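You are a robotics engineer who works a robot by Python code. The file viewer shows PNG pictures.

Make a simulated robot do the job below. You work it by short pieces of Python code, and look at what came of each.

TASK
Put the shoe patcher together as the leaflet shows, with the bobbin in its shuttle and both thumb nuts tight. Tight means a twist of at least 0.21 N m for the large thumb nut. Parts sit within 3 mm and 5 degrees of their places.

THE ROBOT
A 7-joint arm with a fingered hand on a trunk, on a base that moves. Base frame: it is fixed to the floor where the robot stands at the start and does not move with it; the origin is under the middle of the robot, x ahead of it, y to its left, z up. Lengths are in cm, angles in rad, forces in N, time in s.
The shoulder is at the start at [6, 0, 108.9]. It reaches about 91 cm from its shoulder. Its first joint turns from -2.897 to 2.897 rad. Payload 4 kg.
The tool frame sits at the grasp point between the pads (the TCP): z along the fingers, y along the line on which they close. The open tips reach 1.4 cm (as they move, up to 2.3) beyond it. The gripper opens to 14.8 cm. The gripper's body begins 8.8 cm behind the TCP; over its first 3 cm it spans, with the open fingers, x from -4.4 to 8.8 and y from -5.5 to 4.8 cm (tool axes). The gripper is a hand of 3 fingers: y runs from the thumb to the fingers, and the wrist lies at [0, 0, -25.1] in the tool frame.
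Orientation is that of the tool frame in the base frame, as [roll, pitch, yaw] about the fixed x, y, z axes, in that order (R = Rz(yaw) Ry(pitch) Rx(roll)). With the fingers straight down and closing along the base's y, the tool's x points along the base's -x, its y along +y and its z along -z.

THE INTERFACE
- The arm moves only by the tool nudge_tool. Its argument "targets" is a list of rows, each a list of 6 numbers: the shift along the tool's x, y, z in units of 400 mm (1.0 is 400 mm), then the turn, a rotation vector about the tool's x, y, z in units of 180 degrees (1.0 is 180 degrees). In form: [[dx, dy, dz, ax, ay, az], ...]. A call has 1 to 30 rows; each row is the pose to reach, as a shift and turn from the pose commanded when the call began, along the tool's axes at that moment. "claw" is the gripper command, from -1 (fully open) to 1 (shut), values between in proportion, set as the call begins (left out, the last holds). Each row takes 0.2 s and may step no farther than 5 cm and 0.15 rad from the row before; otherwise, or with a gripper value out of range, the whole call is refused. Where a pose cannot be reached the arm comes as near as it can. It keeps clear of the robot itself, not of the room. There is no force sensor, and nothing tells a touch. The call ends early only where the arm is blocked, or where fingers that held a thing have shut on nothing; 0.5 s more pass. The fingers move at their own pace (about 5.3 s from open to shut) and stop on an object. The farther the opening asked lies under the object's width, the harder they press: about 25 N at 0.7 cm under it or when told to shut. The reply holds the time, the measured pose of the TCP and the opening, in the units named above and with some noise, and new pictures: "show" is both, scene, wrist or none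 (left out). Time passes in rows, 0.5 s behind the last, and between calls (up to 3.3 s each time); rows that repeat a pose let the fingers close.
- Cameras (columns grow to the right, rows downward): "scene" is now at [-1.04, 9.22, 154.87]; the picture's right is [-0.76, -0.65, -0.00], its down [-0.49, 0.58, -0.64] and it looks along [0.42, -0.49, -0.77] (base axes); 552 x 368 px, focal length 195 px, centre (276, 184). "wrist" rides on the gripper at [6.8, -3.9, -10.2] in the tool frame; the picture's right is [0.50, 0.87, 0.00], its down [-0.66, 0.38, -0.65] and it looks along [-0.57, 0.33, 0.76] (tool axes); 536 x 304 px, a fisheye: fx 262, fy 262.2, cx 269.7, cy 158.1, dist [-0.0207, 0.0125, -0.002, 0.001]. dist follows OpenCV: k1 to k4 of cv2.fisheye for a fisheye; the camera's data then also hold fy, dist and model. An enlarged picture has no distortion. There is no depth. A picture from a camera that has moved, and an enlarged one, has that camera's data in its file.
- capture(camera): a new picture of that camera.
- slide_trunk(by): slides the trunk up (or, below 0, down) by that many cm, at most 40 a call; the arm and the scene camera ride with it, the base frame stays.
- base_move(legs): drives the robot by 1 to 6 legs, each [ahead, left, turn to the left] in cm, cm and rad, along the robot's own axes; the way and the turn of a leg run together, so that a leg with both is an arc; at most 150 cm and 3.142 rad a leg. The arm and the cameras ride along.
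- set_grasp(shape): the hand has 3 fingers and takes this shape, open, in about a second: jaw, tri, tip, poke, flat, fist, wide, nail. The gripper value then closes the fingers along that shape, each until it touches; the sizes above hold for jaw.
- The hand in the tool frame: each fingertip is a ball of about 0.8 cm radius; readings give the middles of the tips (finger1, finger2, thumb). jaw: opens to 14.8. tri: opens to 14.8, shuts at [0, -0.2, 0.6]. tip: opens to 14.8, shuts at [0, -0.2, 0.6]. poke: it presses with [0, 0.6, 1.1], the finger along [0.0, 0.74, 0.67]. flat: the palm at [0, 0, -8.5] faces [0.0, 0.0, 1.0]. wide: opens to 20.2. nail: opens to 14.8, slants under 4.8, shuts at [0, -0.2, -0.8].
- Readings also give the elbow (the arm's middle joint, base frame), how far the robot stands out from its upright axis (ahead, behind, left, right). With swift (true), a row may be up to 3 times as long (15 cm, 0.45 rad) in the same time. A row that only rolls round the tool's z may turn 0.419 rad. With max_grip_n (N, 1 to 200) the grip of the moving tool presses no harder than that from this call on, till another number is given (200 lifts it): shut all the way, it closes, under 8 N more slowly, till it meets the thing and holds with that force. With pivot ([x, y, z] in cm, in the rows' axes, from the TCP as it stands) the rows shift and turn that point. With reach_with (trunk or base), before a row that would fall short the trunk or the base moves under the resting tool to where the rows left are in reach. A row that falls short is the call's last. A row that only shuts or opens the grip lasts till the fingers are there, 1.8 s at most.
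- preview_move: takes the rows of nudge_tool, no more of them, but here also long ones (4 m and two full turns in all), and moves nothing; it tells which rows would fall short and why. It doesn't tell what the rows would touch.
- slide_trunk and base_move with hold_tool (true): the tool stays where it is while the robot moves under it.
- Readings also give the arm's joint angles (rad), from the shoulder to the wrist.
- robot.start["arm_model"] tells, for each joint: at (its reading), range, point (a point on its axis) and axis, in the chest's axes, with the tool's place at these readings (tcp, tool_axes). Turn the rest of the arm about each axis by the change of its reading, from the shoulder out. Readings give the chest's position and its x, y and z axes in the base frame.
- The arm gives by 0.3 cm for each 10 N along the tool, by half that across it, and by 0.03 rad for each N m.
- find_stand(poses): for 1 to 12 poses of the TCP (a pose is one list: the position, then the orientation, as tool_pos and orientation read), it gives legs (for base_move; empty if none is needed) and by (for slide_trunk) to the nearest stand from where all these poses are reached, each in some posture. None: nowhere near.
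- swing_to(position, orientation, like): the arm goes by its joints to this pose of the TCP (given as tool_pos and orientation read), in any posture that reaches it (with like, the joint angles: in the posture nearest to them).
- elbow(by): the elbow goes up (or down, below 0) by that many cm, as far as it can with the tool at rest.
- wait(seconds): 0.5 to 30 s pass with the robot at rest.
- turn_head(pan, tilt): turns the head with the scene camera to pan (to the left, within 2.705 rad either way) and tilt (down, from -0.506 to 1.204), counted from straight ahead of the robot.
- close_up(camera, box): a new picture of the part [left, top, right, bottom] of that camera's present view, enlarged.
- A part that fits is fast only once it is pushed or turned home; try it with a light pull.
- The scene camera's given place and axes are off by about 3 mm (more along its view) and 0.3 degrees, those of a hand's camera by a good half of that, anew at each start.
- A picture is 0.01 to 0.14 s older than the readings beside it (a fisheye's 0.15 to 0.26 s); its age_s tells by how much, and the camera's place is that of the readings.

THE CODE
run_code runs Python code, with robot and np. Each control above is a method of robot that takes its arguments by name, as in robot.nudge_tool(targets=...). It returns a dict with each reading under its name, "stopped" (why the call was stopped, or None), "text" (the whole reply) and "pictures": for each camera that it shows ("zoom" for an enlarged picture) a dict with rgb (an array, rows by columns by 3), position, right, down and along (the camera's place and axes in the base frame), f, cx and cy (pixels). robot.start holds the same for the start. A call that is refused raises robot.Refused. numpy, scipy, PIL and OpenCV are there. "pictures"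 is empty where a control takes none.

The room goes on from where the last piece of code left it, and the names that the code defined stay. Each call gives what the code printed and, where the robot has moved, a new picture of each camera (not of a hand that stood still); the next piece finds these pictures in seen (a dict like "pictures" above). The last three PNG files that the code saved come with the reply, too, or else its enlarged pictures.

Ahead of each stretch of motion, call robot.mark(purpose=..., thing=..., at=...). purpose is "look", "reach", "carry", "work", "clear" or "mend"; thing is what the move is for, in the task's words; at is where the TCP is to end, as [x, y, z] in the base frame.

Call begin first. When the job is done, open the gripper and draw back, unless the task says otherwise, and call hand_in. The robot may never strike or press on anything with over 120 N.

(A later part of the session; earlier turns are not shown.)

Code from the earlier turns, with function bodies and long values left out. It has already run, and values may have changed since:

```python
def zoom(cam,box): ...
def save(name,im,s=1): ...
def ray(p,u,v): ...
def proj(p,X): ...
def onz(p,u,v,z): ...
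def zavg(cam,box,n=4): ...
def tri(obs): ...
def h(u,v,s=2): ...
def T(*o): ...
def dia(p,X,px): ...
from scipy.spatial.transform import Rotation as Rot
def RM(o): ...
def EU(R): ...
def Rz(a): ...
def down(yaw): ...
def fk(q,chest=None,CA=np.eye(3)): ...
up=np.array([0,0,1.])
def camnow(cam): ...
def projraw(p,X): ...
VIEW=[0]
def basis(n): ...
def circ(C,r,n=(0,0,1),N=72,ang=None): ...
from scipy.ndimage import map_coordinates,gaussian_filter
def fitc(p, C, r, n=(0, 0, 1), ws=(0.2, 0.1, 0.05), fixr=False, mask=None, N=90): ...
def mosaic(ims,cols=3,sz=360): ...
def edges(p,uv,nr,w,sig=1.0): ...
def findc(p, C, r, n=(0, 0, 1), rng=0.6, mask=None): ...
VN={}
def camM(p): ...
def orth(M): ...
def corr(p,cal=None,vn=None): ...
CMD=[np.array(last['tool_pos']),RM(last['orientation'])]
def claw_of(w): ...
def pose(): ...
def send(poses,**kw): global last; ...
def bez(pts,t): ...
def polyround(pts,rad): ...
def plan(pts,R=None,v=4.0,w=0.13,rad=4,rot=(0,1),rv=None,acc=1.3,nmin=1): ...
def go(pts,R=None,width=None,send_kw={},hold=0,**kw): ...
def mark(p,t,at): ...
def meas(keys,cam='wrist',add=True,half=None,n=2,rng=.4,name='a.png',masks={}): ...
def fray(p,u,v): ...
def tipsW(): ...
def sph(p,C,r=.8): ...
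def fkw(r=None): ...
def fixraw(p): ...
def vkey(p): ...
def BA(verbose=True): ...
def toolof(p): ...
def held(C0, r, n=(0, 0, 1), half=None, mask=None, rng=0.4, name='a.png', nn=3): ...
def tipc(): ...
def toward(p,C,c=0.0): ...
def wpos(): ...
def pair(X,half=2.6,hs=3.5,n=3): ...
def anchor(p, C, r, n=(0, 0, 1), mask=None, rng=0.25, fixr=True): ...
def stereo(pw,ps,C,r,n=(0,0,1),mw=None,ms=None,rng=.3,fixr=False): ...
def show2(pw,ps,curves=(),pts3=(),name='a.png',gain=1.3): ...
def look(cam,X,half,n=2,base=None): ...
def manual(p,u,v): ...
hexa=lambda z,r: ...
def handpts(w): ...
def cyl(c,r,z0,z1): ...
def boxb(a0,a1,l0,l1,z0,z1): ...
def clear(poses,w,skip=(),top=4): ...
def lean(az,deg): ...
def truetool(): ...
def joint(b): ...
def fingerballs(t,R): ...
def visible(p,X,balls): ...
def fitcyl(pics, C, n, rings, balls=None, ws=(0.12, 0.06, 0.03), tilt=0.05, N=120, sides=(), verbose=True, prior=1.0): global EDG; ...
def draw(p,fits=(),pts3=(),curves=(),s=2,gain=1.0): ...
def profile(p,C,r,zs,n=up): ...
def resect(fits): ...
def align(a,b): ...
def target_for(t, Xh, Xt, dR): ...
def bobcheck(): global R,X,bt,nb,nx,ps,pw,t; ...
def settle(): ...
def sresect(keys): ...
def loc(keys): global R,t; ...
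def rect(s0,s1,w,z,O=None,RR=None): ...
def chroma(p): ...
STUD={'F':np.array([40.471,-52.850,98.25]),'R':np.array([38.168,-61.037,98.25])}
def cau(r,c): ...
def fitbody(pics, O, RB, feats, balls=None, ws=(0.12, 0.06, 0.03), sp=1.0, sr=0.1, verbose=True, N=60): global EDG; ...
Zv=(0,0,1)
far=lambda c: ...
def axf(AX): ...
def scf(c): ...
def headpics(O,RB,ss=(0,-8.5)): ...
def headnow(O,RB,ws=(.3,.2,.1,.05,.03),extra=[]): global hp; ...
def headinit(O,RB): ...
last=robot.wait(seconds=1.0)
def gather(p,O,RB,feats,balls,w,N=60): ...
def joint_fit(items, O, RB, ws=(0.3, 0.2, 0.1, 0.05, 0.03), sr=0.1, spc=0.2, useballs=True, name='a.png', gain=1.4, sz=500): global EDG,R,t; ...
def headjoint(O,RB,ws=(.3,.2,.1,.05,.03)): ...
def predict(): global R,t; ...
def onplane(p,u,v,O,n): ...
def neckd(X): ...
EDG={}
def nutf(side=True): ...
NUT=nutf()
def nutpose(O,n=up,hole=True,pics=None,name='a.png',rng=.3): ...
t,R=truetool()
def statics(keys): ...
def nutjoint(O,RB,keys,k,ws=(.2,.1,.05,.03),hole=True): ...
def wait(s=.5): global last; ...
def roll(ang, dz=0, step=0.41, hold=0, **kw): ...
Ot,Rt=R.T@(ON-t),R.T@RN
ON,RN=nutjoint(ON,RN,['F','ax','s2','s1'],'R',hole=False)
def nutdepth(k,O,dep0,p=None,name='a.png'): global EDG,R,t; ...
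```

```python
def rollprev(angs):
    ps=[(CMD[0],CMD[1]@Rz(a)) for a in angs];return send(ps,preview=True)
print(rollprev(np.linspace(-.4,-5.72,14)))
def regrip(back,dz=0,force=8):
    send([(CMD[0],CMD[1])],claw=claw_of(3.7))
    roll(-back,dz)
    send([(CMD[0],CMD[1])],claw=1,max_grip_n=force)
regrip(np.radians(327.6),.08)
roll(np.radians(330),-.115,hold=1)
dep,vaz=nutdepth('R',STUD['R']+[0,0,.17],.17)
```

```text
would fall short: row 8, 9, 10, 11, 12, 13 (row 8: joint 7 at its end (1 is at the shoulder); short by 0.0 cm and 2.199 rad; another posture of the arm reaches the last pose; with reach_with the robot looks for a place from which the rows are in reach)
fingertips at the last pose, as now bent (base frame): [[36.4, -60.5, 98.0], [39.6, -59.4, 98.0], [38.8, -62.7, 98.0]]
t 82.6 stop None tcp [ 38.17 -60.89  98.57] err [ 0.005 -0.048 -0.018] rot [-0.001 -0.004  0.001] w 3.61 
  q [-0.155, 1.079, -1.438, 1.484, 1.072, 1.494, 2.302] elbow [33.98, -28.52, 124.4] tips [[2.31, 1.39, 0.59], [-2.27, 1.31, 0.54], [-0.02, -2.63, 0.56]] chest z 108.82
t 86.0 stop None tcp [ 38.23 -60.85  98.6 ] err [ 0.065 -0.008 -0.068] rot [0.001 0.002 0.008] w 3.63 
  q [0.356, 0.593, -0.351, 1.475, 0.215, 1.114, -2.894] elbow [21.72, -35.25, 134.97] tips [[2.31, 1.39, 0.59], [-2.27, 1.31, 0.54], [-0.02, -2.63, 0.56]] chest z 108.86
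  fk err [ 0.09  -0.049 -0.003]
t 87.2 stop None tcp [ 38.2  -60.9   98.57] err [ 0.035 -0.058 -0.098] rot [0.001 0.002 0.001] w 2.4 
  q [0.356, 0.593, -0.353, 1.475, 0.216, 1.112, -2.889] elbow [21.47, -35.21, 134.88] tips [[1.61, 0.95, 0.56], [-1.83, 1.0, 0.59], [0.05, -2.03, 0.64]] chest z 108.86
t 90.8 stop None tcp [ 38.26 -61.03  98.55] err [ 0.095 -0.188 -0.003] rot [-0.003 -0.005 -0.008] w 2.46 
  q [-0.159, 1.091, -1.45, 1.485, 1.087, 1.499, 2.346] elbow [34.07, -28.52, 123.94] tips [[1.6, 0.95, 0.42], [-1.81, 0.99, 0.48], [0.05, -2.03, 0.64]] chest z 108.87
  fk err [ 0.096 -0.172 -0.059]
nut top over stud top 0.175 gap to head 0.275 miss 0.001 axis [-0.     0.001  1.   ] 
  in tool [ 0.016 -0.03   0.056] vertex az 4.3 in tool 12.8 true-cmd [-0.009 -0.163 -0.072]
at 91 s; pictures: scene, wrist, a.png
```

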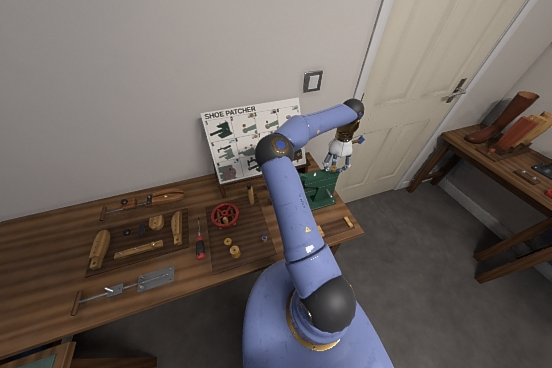

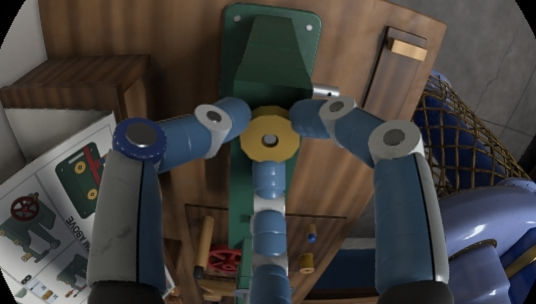

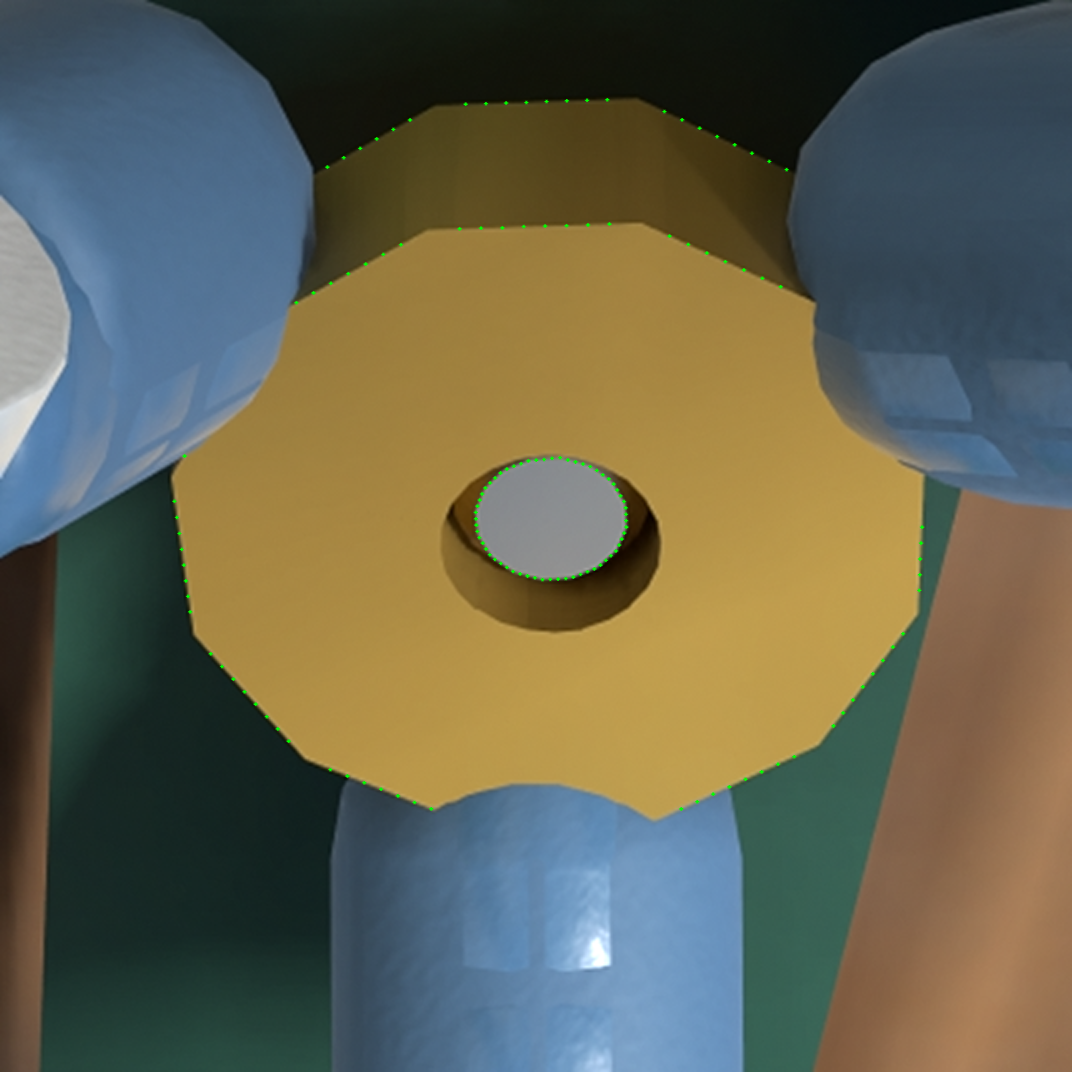

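```python
regrip(np.radians(330),.15)
r=roll(np.radians(360),-.125,hold=1)
dep,vaz=nutdepth('R',STUD['R']+[0,0,.05],.05)
if not r['stopped'] and abs(dep-.05)<.02:
    regrip(np.radians(360),.03)
    roll(np.radians(360),-.125,hold=1)
    dep,vaz=nutdepth('R',STUD['R']+[0,0,-.07],-.07)
```

```text
t 92.0 stop None tcp [ 38.32 -60.85  98.52] err [ 0.155 -0.008 -0.033] rot [-0.002 -0.004  0.   ] w 3.66 
  q [-0.159, 1.091, -1.449, 1.485, 1.084, 1.501, 2.34] elbow [33.82, -28.25, 123.87] tips [[2.23, 1.31, 0.56], [-2.16, 1.24, 0.58], [0.01, -2.68, 0.58]] chest z 108.87
t 95.7 stop None tcp [ 38.25 -61.    98.72] err [ 0.085 -0.158  0.017] rot [ 0.002  0.001 -0.   ] w 3.67 
  q [0.36, 0.593, -0.347, 1.471, 0.215, 1.119, -2.887] elbow [21.42, -35.58, 135.12] tips [[2.32, 1.2, 0.65], [-2.3, 1.25, 0.63], [0.01, -2.68, 0.58]] chest z 108.84
  fk err [ 0.119 -0.051  0.032]
t 97.0 stop None tcp [ 38.26 -61.01  98.7 ] err [ 0.095 -0.168 -0.003] rot [ 0.004  0.002 -0.004] w 2.46 
  q [0.36, 0.593, -0.349, 1.471, 0.216, 1.117, -2.883] elbow [21.42, -35.58, 135.12] tips [[1.73, 1.01, 0.65], [-1.94, 1.08, 0.59], [0.03, -1.94, 0.61]] chest z 108.83
t 100.8 stop None tcp [ 38.23 -60.94  98.61] err [ 0.065 -0.098  0.032] rot [-0.004 -0.002  0.001] w 2.48 
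  q [-0.162, 1.129, -1.499, 1.482, 1.127, 1.543, 2.847] elbow [34.43, -28.59, 122.86] tips [[1.68, 0.82, 0.65], [-1.84, 0.94, 0.56], [0.03, -1.94, 0.61]] chest z 108.67
  fk err [ 0.07  -0.066 -0.117]
nut top over stud top 0.052 gap to head 0.152 miss 0.0 axis [0.001 0.003 1.   ] 
  in tool [ 0.12  -0.039  0.234] vertex az 7.2 in tool 10.2 true-cmd [ 0.106 -0.121 -0.042]
t 101.9 stop None tcp [ 38.2  -60.93  98.38] err [ 0.035 -0.088 -0.198] rot [-0.001 -0.002  0.005] w 3.57 
  q [-0.162, 1.129, -1.497, 1.482, 1.126, 1.543, 2.843] elbow [34.43, -28.59, 122.86] tips [[2.13, 1.34, 0.67], [-2.34, 1.3, 0.65], [-0.01, -2.64, 0.68]] chest z 108.67
t 105.7 stop None tcp [ 38.3  -60.84  98.68] err [0.135 0.002 0.072] rot [-0.003 -0.003  0.005] w 3.6 
  q [0.36, 0.59, -0.342, 1.484, 0.211, 1.101, -2.889] elbow [21.18, -35.45, 134.95] tips [[2.32, 1.25, 0.61], [-2.34, 1.3, 0.65], [0.04, -2.74, 0.52]] chest z 108.88
  fk err [ 0.153 -0.01  -0.1  ]
t 107.3 stop None tcp [ 38.31 -60.85  98.63] err [ 0.145 -0.008  0.022] rot [-0.001 -0.001 -0.002] w 2.46 
  q [0.36, 0.588, -0.344, 1.485, 0.213, 1.1, -2.885] elbow [21.18, -35.45, 134.95] tips [[1.71, 1.08, 0.63], [-1.73, 0.9, 0.45], [-0.08, -2.01, 0.62]] chest z 108.88
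t 111.1 stop None tcp [ 38.19 -60.91  98.5 ] err [ 0.025 -0.068  0.017] rot [-0.001  0.005 -0.001] w 2.41 
  q [-0.164, 1.138, -1.503, 1.48, 1.129, 1.545, 2.848] elbow [34.88, -28.53, 122.93] tips [[1.71, 1.08, 0.63], [-1.73, 0.9, 0.45], [-0.08, -2.01, 0.62]] chest z 108.85
  fk err [ 0.171 -0.22  -0.035]
nut top over stud top -0.072 gap to head 0.028 miss 0.001 axis [ 0.007 -0.003  1.   ] 
  in tool [ 0.084 -0.052  0.314] vertex az 8.2 in tool 9.2 true-cmd [ 0.069 -0.12   0.009]
at 111 s; pictures: scene, wrist, a.png
```

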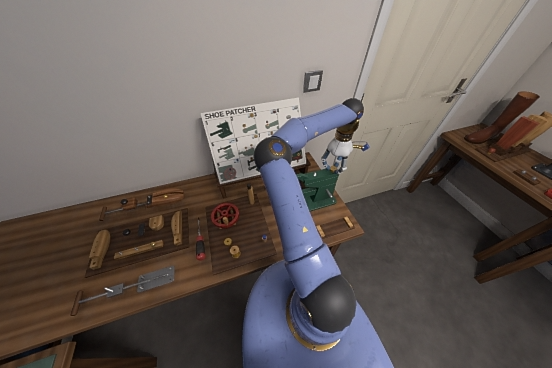

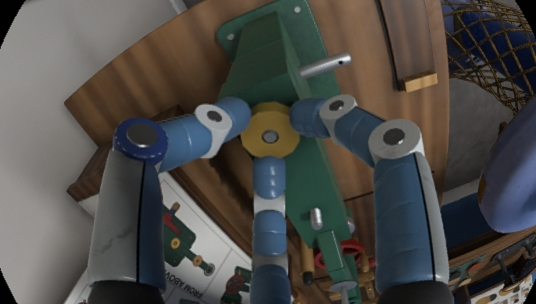

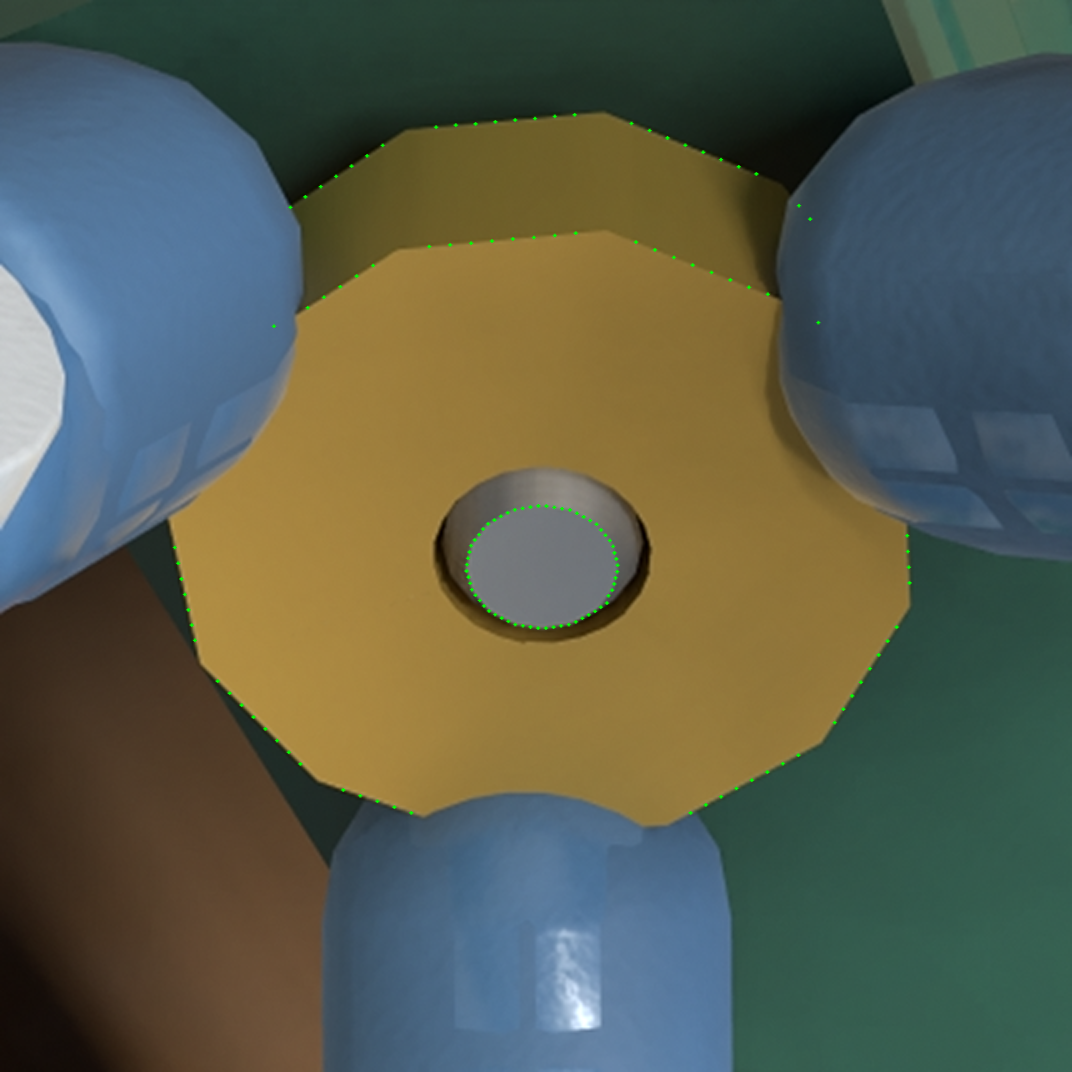

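```python
def gauge():
    e1=Rot.from_matrix(pose()[1]@CMD[1].T).as_rotvec()[2];e2=Rot.from_matrix(fkw()[1]@CMD[1].T).as_rotvec()[2]
    tp=np.array(last['fingertips']);a=np.degrees(np.arctan2(tp[:,1],tp[:,0]))-[30,150,-90]
    print('GAUGE yaw lag read %.4f fk %.4f tips twist %.1f cmd yaw %.1f'%(e1,e2,a.mean(),np.degrees(np.arctan2(CMD[1][1,0],CMD[1][0,0]))))
regrip(np.radians(215.8),-.06,force=25)
roll(np.radians(60),-.02,step=.3,hold=2);gauge()
dep,vaz=nutdepth('R',STUD['R']+[0,0,-.09],-.09)
roll(np.radians(25),0,step=.2,hold=2);gauge()
dep,vaz=nutdepth('R',STUD['R']+[0,0,-.09],-.09)
```

```text
t 112.3 stop None tcp [ 38.11 -60.85  98.46] err [-0.055 -0.008 -0.023] rot [-0.001  0.005 -0.002] w 3.58 
  q [-0.161, 1.136, -1.503, 1.478, 1.127, 1.546, 2.848] elbow [34.5, -28.76, 122.72] tips [[2.29, 1.27, 0.64], [-2.32, 1.4, 0.56], [0.02, -2.67, 0.58]] chest z 108.85
t 115.0 stop None tcp [ 38.13 -60.95  98.48] err [-0.035 -0.108  0.057] rot [0.001 0.006 0.002] w 3.57 
  q [0.021, 0.747, -0.908, 1.478, 0.604, 1.215, -0.635] elbow [27.18, -31.36, 132.07] tips [[2.28, 1.44, 0.59], [-2.32, 1.34, 0.59], [0.02, -2.67, 0.58]] chest z 108.82
  fk err [ 0.155 -0.178  0.043]
t 116.3 stop None tcp [ 38.19 -60.94  98.43] err [ 0.025 -0.098  0.007] rot [0.001 0.003 0.   ] w 2.2 
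  q [0.021, 0.747, -0.908, 1.482, 0.606, 1.211, -0.635] elbow [27.19, -31.62, 132.11] tips [[1.68, 1.01, 0.53], [-1.65, 0.9, 0.51], [0.04, -1.86, 0.63]] chest z 108.82
t 117.9 stop None tcp [ 38.17 -60.81  98.34] err [ 0.005  0.032 -0.063] rot [-0.001 -0.001 -0.008] w 2.27 
  q [-0.077, 0.855, -1.122, 1.487, 0.785, 1.295, 0.305] elbow [29.9, -29.87, 129.68] tips [[1.68, 1.01, 0.53], [-1.65, 0.83, 0.47], [-0.03, -1.8, 0.69]] chest z 108.87
  fk err [0.032 0.036 0.016]
GAUGE yaw lag read -0.0076 fk -0.0057 tips twist 1.1 cmd yaw -6.7
nut top over stud top -0.095 gap to head 0.005 miss 0.001 axis [-0.002 -0.001  1.   ] 
  in tool [ 0.265 -0.012  0.208] vertex az 3.8 in tool 19.1 true-cmd [-0.261 -0.174 -0.04 ]
t 119.2 stop None tcp [ 38.2  -60.76  98.34] err [ 0.035  0.082 -0.063] rot [-0.001 -0.001 -0.005] w 2.28 
  q [-0.099, 0.895, -1.185, 1.487, 0.84, 1.328, 0.709] elbow [30.76, -29.69, 129.12] tips [[1.8, 0.96, 0.59], [-1.47, 0.83, 0.5], [-0.03, -1.8, 0.69]] chest z 108.87
  fk err [-0.022  0.034  0.003]
GAUGE yaw lag read -0.0053 fk -0.0059 tips twist -0.8 cmd yaw -31.7
nut top over stud top -0.103 gap to head -0.003 miss 0.0 axis [-0.002 -0.002  1.   ] 
  in tool [0.293 0.002 0.221] vertex az 11.2 in tool 16.8 true-cmd [-0.244 -0.039 -0.034]
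at 119 s; pictures: scene, wrist, a.png
```

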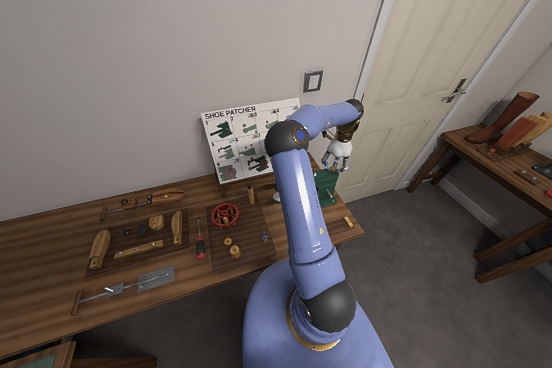

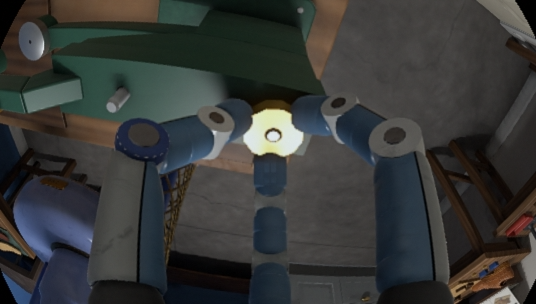

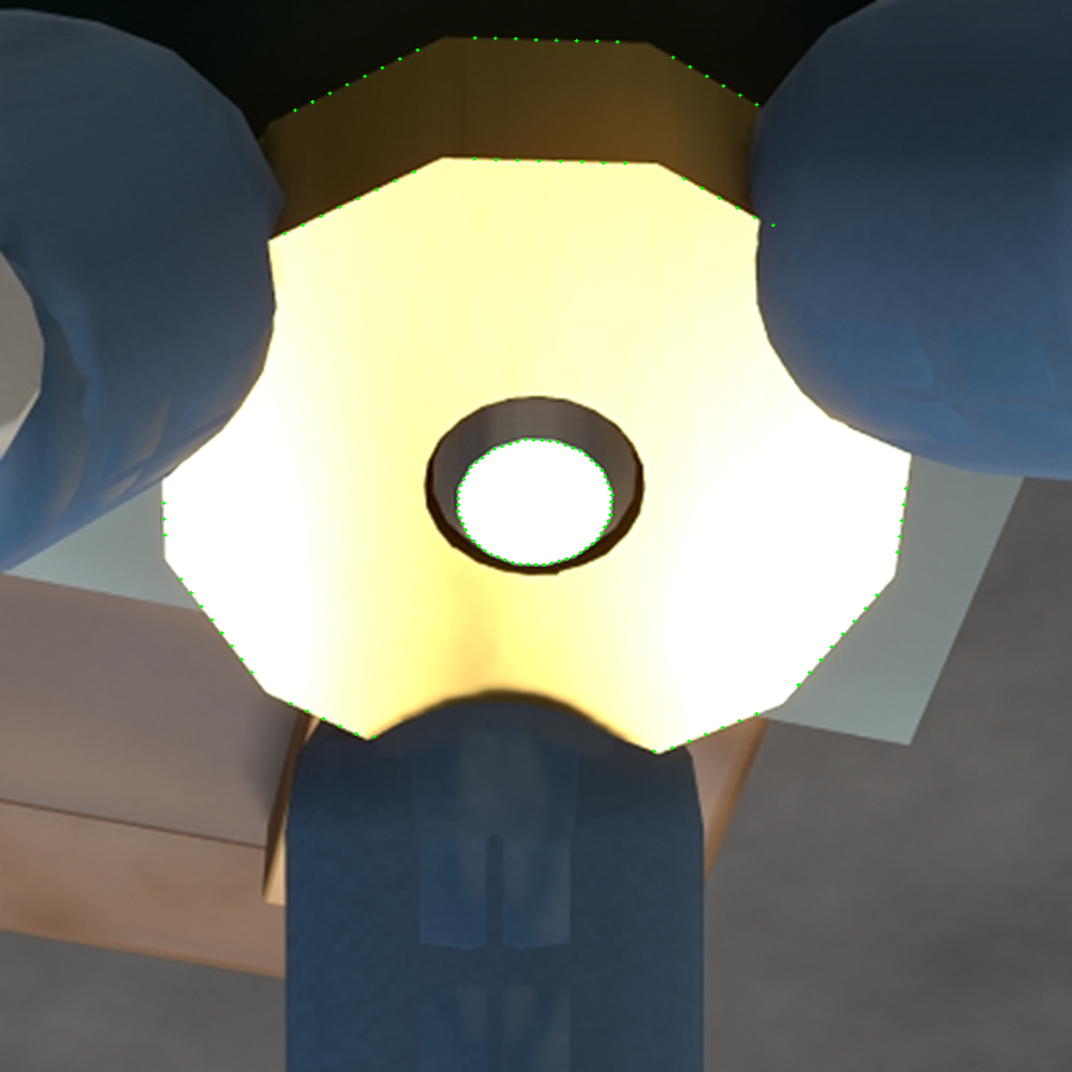

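```python
roll(np.radians(20),0,step=.15,hold=2);gauge()
dep,vaz=nutdepth('R',STUD['R']+[0,0,-.1],-.1)
```

```text
t 120.6 stop None tcp [ 38.24 -60.7   98.39] err [ 0.075  0.142 -0.013] rot [ 0.004 -0.002 -0.003] w 2.28 
  q [-0.12, 0.939, -1.25, 1.489, 0.902, 1.365, 1.023] elbow [31.64, -29.18, 127.89] tips [[1.8, 0.96, 0.59], [-1.47, 0.83, 0.5], [-0.03, -1.8, 0.69]] chest z 108.9
  fk err [ 0.063  0.088 -0.022]
GAUGE yaw lag read -0.0032 fk -0.0046 tips twist -0.8 cmd yaw -51.7
nut top over stud top -0.11 gap to head -0.01 miss 0.0 axis [-0.003 -0.001  1.   ] 
  in tool [ 0.296 -0.011  0.216] vertex az 21.5 in tool 16.6 true-cmd [-0.189  0.031 -0.047]
at 121 s; pictures: scene, wrist, a.png
```

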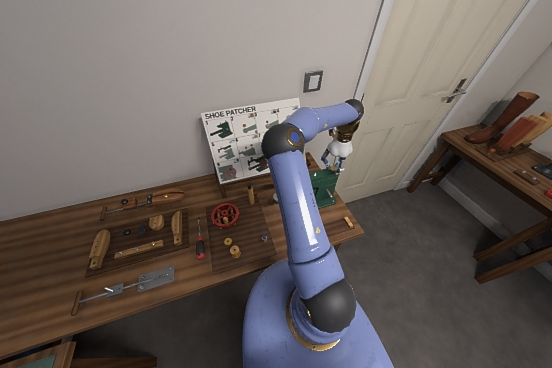

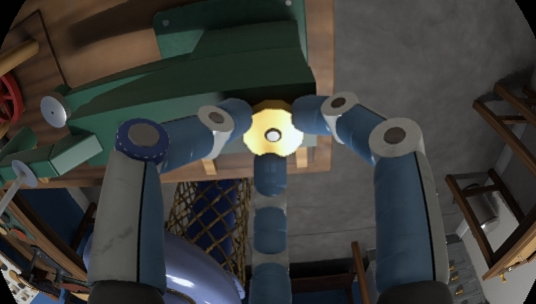

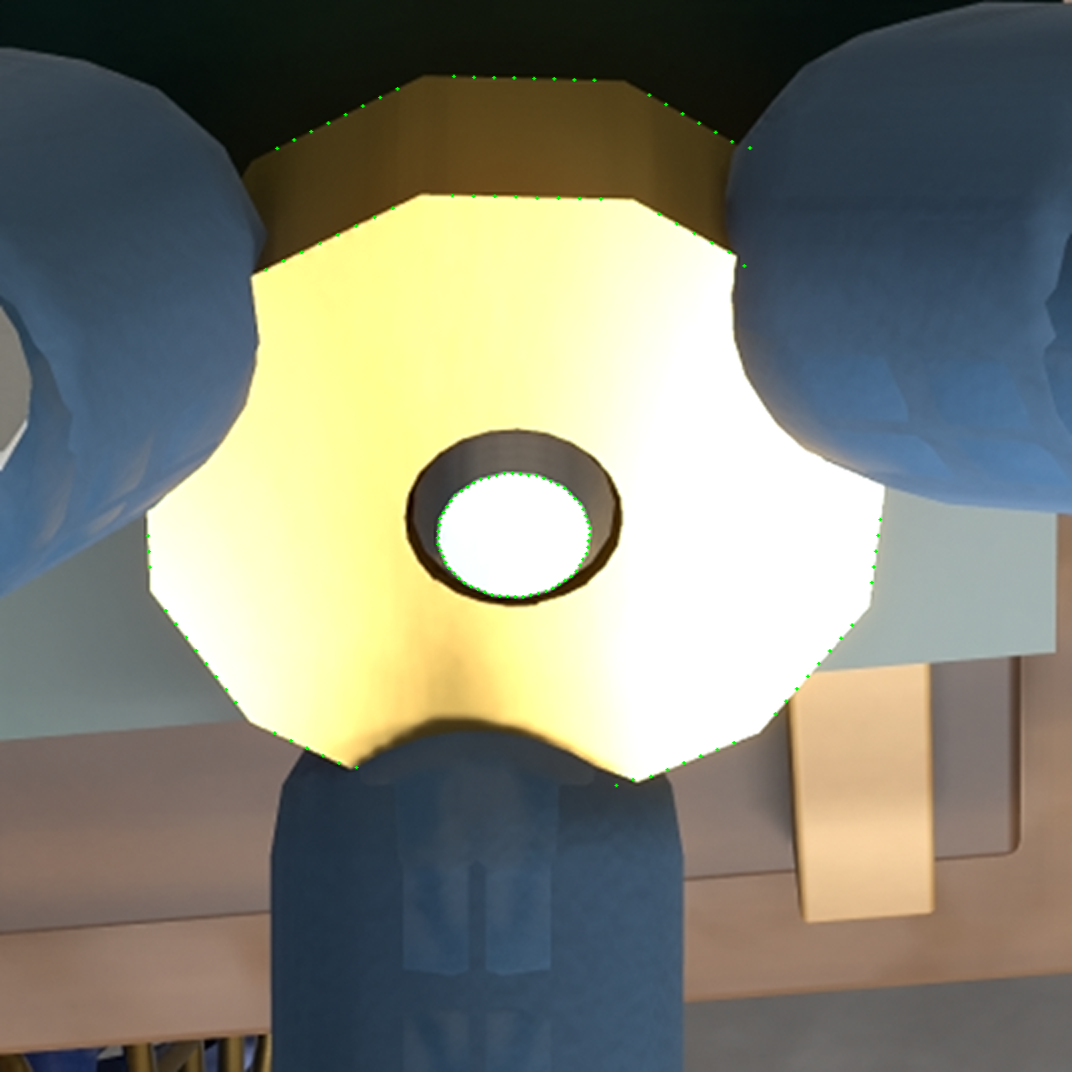

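```python
roll(np.radians(25),0,step=.15,hold=2);gauge()
dep,vaz=nutdepth('R',STUD['R']+[0,0,-.1],-.1)
```

```text
t 122.3 stop None tcp [ 38.46 -60.89  98.34] err [ 0.295 -0.048 -0.063] rot [ 0.004 -0.002 -0.006] w 2.28 
  q [-0.134, 0.995, -1.319, 1.48, 0.967, 1.415, 1.429] elbow [32.43, -28.92, 126.41] tips [[1.77, 0.69, 0.49], [-1.41, 1.09, 0.48], [-0.03, -1.8, 0.69]] chest z 108.91
  fk err [ 0.169 -0.018 -0.089]
GAUGE yaw lag read -0.0059 fk -0.0042 tips twist -5.8 cmd yaw -76.7
nut top over stud top -0.114 gap to head -0.014 miss 0.0 axis [-0.002 -0.     1.   ] 
  in tool [ 0.186 -0.024  0.195] vertex az 9.6 in tool 3.4 true-cmd [-0.062 -0.02  -0.07 ]
at 122 s; pictures: scene, wrist, a.png
```

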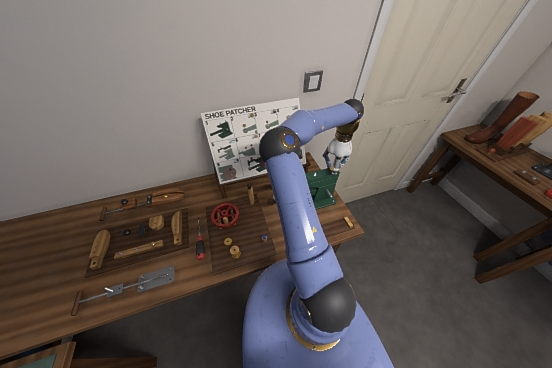

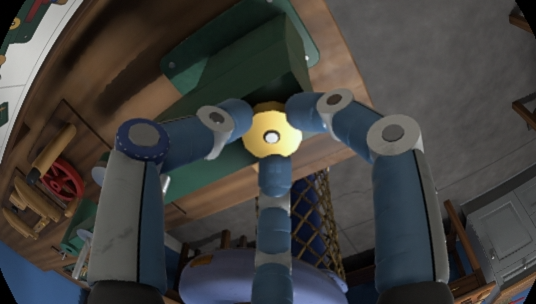

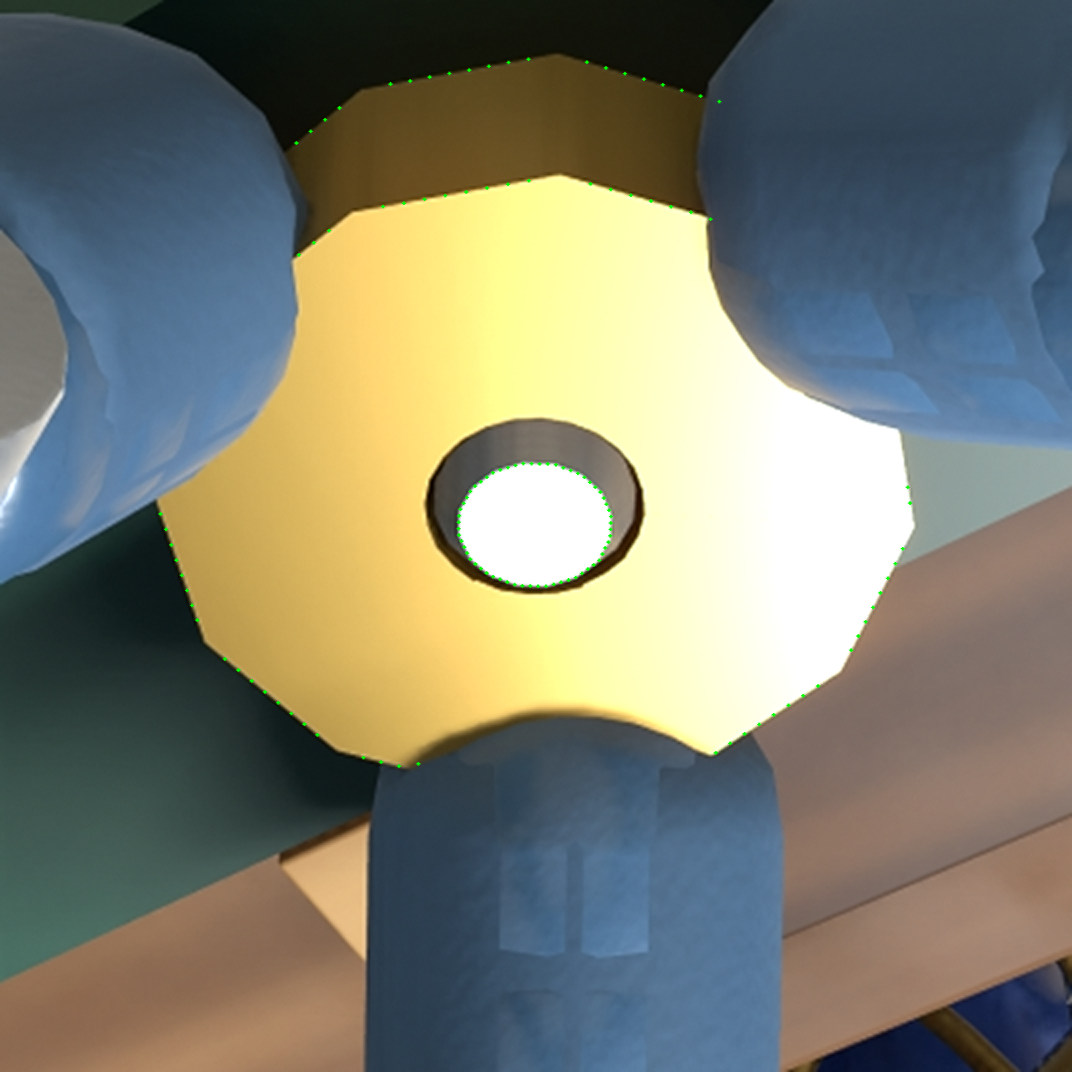

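```python
roll(np.radians(25),0,step=.15,hold=2);gauge()
dep,vaz=nutdepth('R',STUD['R']+[0,0,-.1],-.1)
```

```text
t 124.0 stop None tcp [ 38.34 -60.84  98.29] err [ 0.175  0.002 -0.113] rot [ 0.    -0.005  0.006] w 2.24 
  q [-0.147, 1.037, -1.382, 1.484, 1.025, 1.452, 1.824] elbow [33.09, -28.93, 125.78] tips [[1.73, 0.57, 0.51], [-1.59, 1.11, 0.46], [-0.03, -1.8, 0.69]] chest z 108.8
  fk err [ 0.081 -0.076 -0.046]
GAUGE yaw lag read 0.0065 fk 0.0058 tips twist -5.9 cmd yaw -101.7
nut top over stud top -0.119 gap to head -0.019 miss 0.001 axis [-0.003  0.     1.   ] 
  in tool [ 0.059 -0.048  0.221] vertex az 20.1 in tool 28.5 true-cmd [-0.033 -0.128 -0.051]
at 124 s; pictures: scene, wrist, a.png
```

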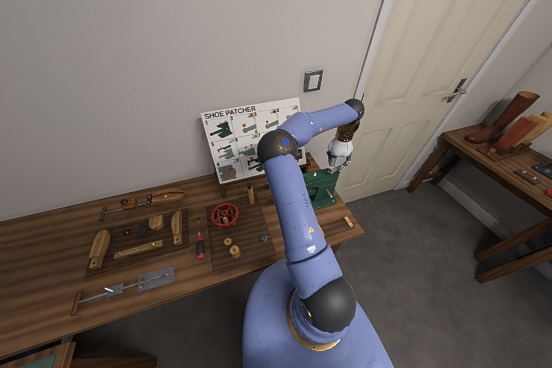

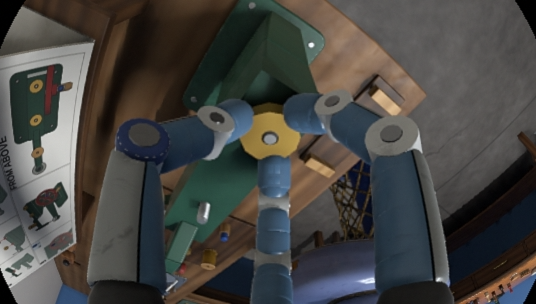

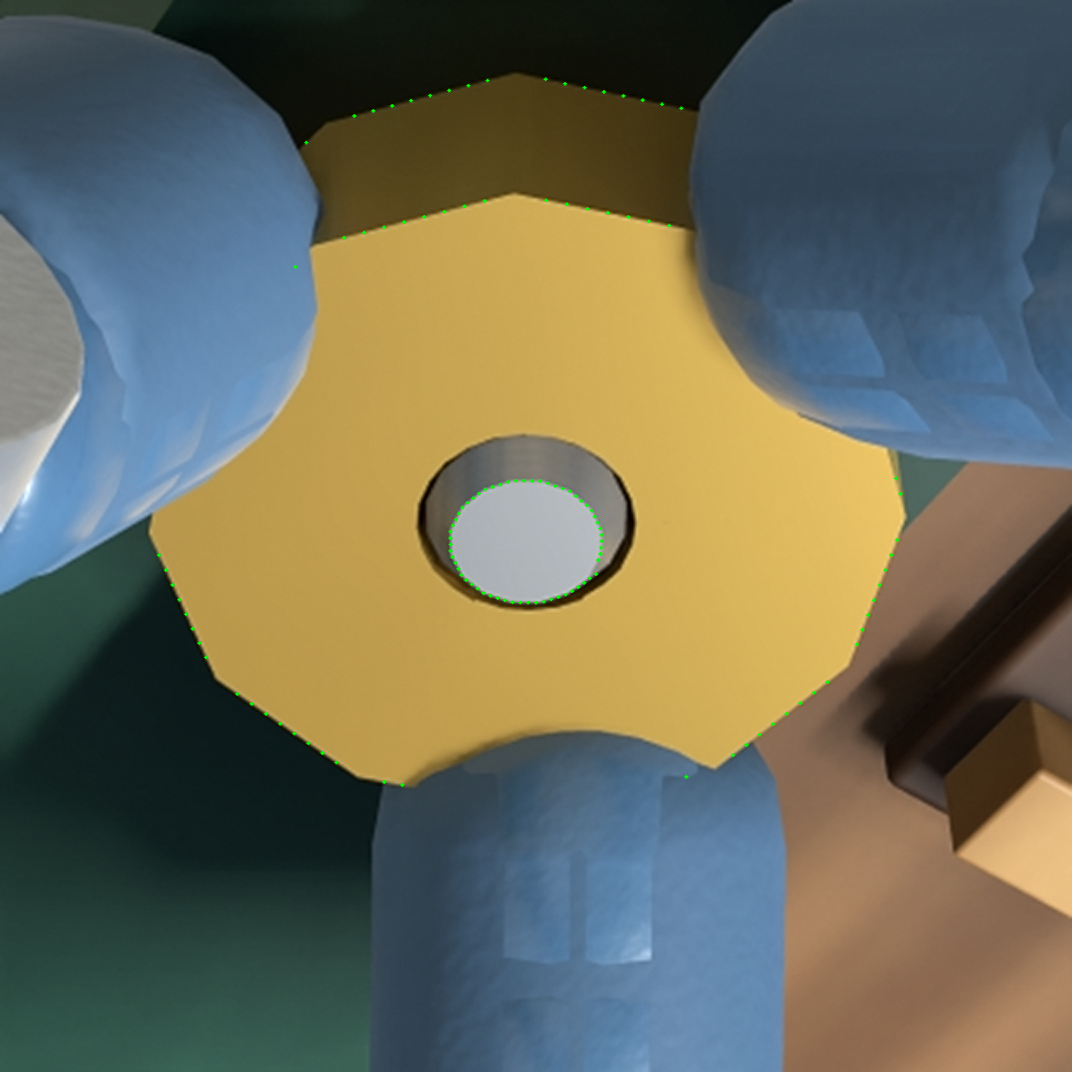

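```python
roll(np.radians(20),0,step=.12,hold=2);gauge()
dep,vaz=nutdepth('R',STUD['R']+[0,0,-.1],-.1)
```

```text
t 125.7 stop None tcp [ 38.21 -61.08  98.36] err [ 0.045 -0.238 -0.043] rot [-0.001  0.     0.008] w 2.21 
  q [-0.152, 1.079, -1.431, 1.478, 1.065, 1.489, 2.152] elbow [33.69, -28.66, 124.08] tips [[1.55, 0.68, 0.54], [-1.74, 1.15, 0.57], [-0.03, -1.8, 0.69]] chest z 108.8
  fk err [-0.041 -0.224 -0.038]
GAUGE yaw lag read 0.0075 fk 0.0091 tips twist -3.6 cmd yaw -121.7
nut top over stud top -0.123 gap to head -0.023 miss 0.002 axis [-0.004  0.002  1.   ] 
  in tool [-0.081 -0.04   0.228] vertex az 3.4 in tool 25.3 true-cmd [-0.073 -0.244 -0.048]
at 126 s; pictures: scene, wrist, a.png
```

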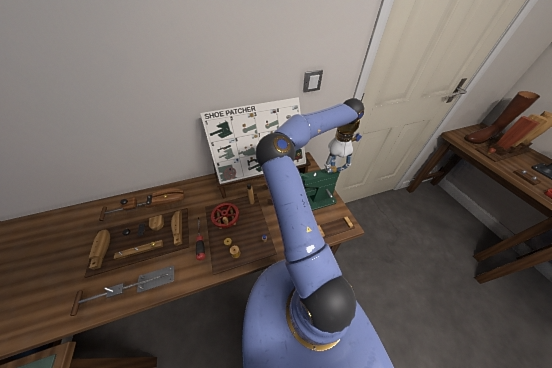

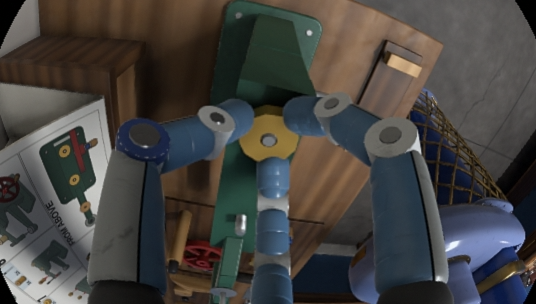

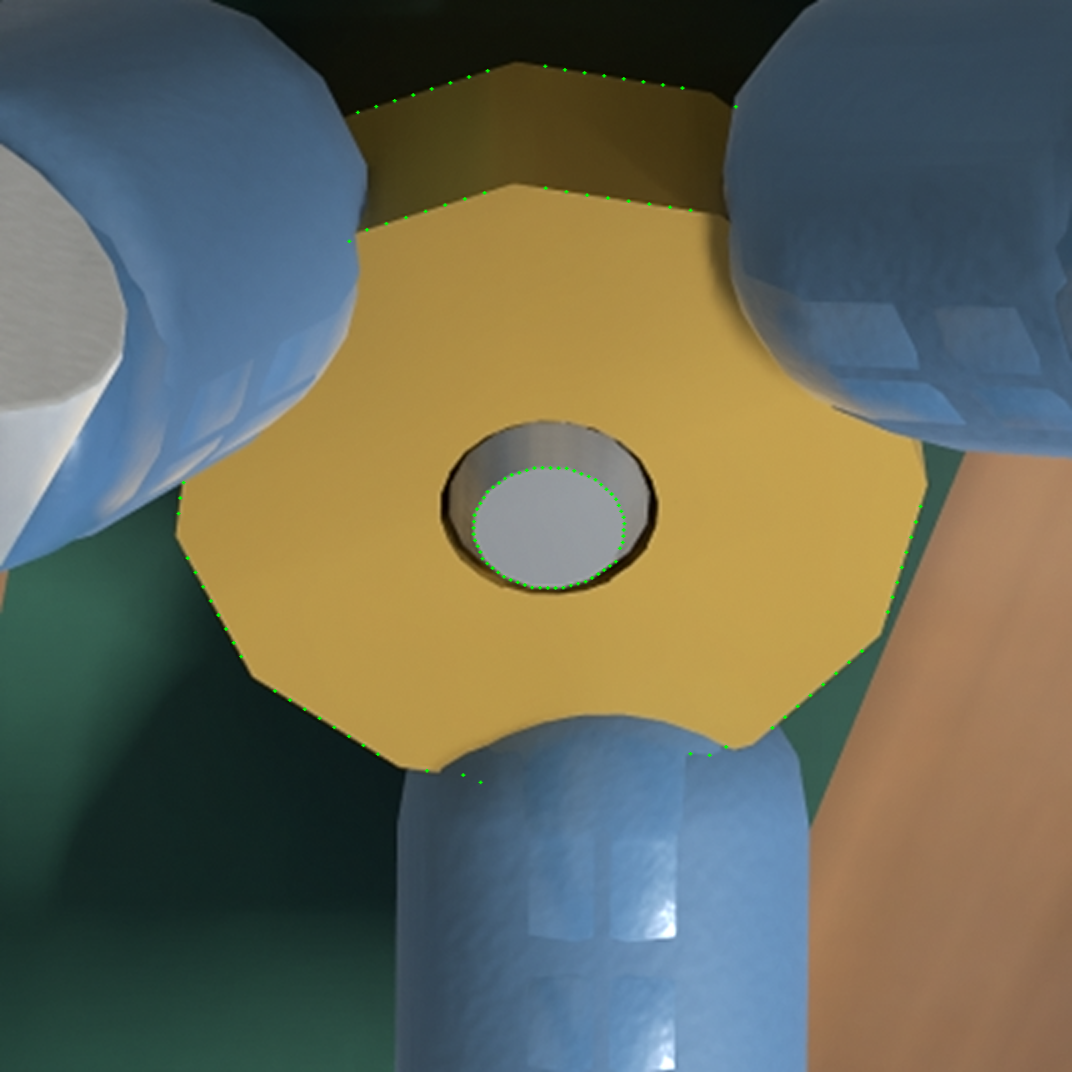

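```python
roll(np.radians(25),0,step=.12,hold=2);gauge()
dep,vaz=nutdepth('R',STUD['R']+[0,0,-.1],-.1)
```

```text
t 127.9 stop stopped in row 7: the held thing left the tool; the commanded pose is now the measured one tcp [ 38.93 -61.15  98.67] err [ 0.765 -0.308  0.267] rot [-0.009 -0.009 -0.003] w 0.26 
  q [-0.155, 1.119, -1.482, 1.463, 1.122, 1.531, 2.59] elbow [34.3, -28.89, 123.1] tips [[-0.99, 0.25, -0.42], [-0.82, -1.0, 0.04], [0.0, -1.28, 0.75]] chest z 108.79
clock: 127.9
tool_pos: [38.93, -61.15, 98.67]
orientation: [-3.129, 0.003, -2.564]
width: 0.26
shape: jaw
fingertips: [[-0.99, 0.25, -0.42], [-0.82, -1.0, 0.04], [0.0, -1.28, 0.75]]
joint angles: [-0.155, 1.119, -1.482, 1.463, 1.122, 1.531, 2.59]
elbow: [34.3, -28.89, 123.1]
joints allow a turn about the tool's z of: [0.349, -6.283]
trunk travel left (down, up): [-52.3, 6.7]
robot x, y, heading: [-1.36, -20.21, -0.263]
stands out: [54.6, 31.2, 32.6, 39.8]
chest position: [-1.28, -20.25, 108.79]
chest axes: [[0.9653, -0.2611, -0.0012], [0.2611, 0.9653, 0.0004], [0.0011, -0.0007, 1.0]]
head pan, tilt: [-0.332, 0.852]
stopped in row 7: the held thing left the tool; the commanded pose is now the measured one
  fk err [ 0.582 -0.352  0.237]
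GAUGE yaw lag read -0.0032 fk -0.0028 tips twist -47.8 cmd yaw -146.7
nut top over stud top -0.068 gap to head 0.032 miss 0.02 axis [-0.006 -0.048  0.999] 
  in tool [0.488 0.538 1.286] vertex az 28.3 in tool 4.9 true-cmd [ 0.694 -0.369  1.073]
at 128 s; pictures: scene, wrist, a.png
```

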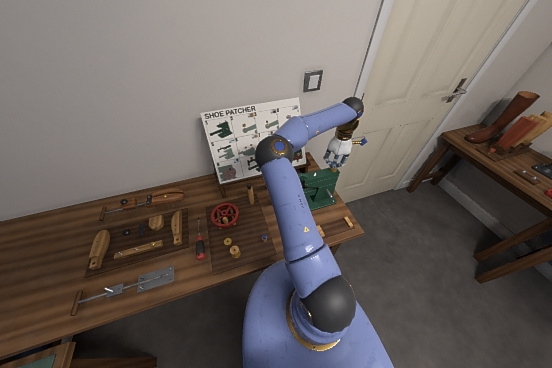

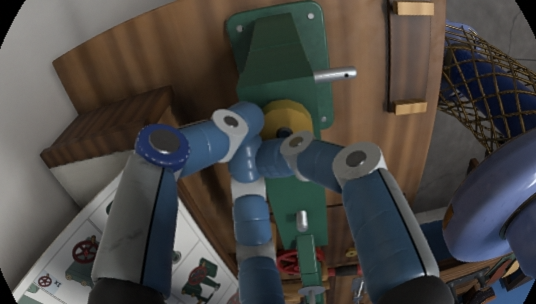

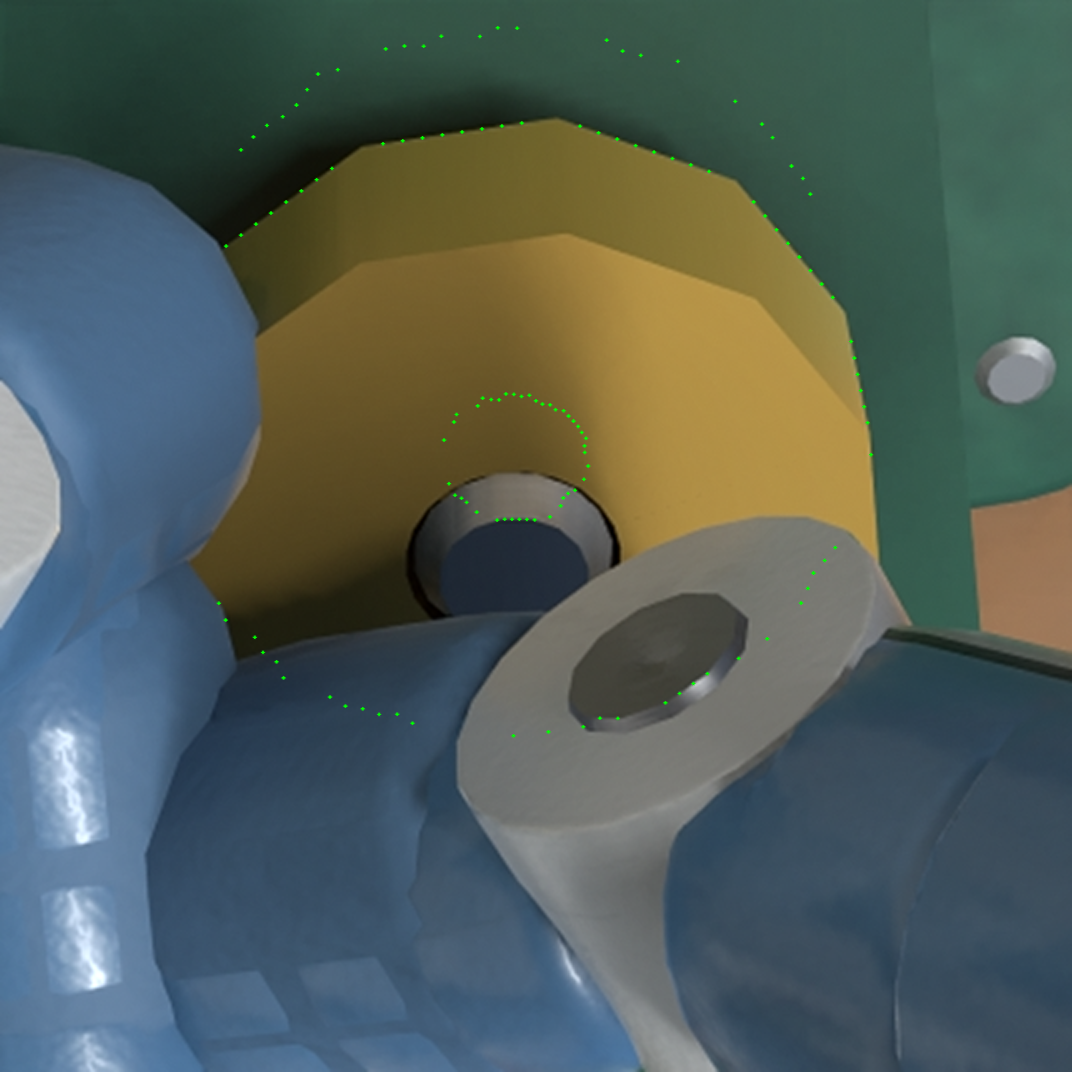

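```python
cold,Rold=CMD[0].copy(),CMD[1].copy()
CMD[0]=fkw()[0]-np.array([.08,-.08,-.02]);CMD[1]=orth(fkw()[1]+pose()[1])
mark('mend','thumb nut',cold)
c0=CMD[0].copy();Rr=Rold@Rz(-np.radians(55))
ps_=plan([c0+[0,0,1.7],cold+[0,0,1.7]],Rr,rad=.6,rot=(.25,1),v=.6,acc=.6);print(len(ps_))
send(ps_+[ps_[-1]],claw=claw_of(3.8));print(fkw()[0]-CMD[0])
dep,vaz=nutdepth('R',STUD['R']+[0,0,-.12],-.12);gauge()
```

```text
10
t 130.9 stop None tcp [ 38.3  -60.86 100.06] err [ 0.135 -0.018 -0.043] rot [ 0.001  0.005 -0.001] w 3.92 
  q [-0.141, 0.998, -1.374, 1.456, 0.974, 1.471, 1.684] elbow [32.68, -28.68, 126.39] tips [[2.4, 1.39, 0.53], [-2.39, 1.29, 0.65], [0.09, -2.71, 0.6]] chest z 108.82
[-0.011  0.115  0.058]
nut top over stud top -0.108 gap to head -0.008 miss 0.0 axis [-0.001  0.001  1.   ] 
  in tool [ 0.222 -0.33   1.981] vertex az 27.5 in tool 0.7 true-cmd [-0.313  0.034  0.022]
GAUGE yaw lag read -0.0011 fk -0.0016 tips twist 1.2 cmd yaw -91.7
at 131 s; pictures: scene, wrist, a.png
```

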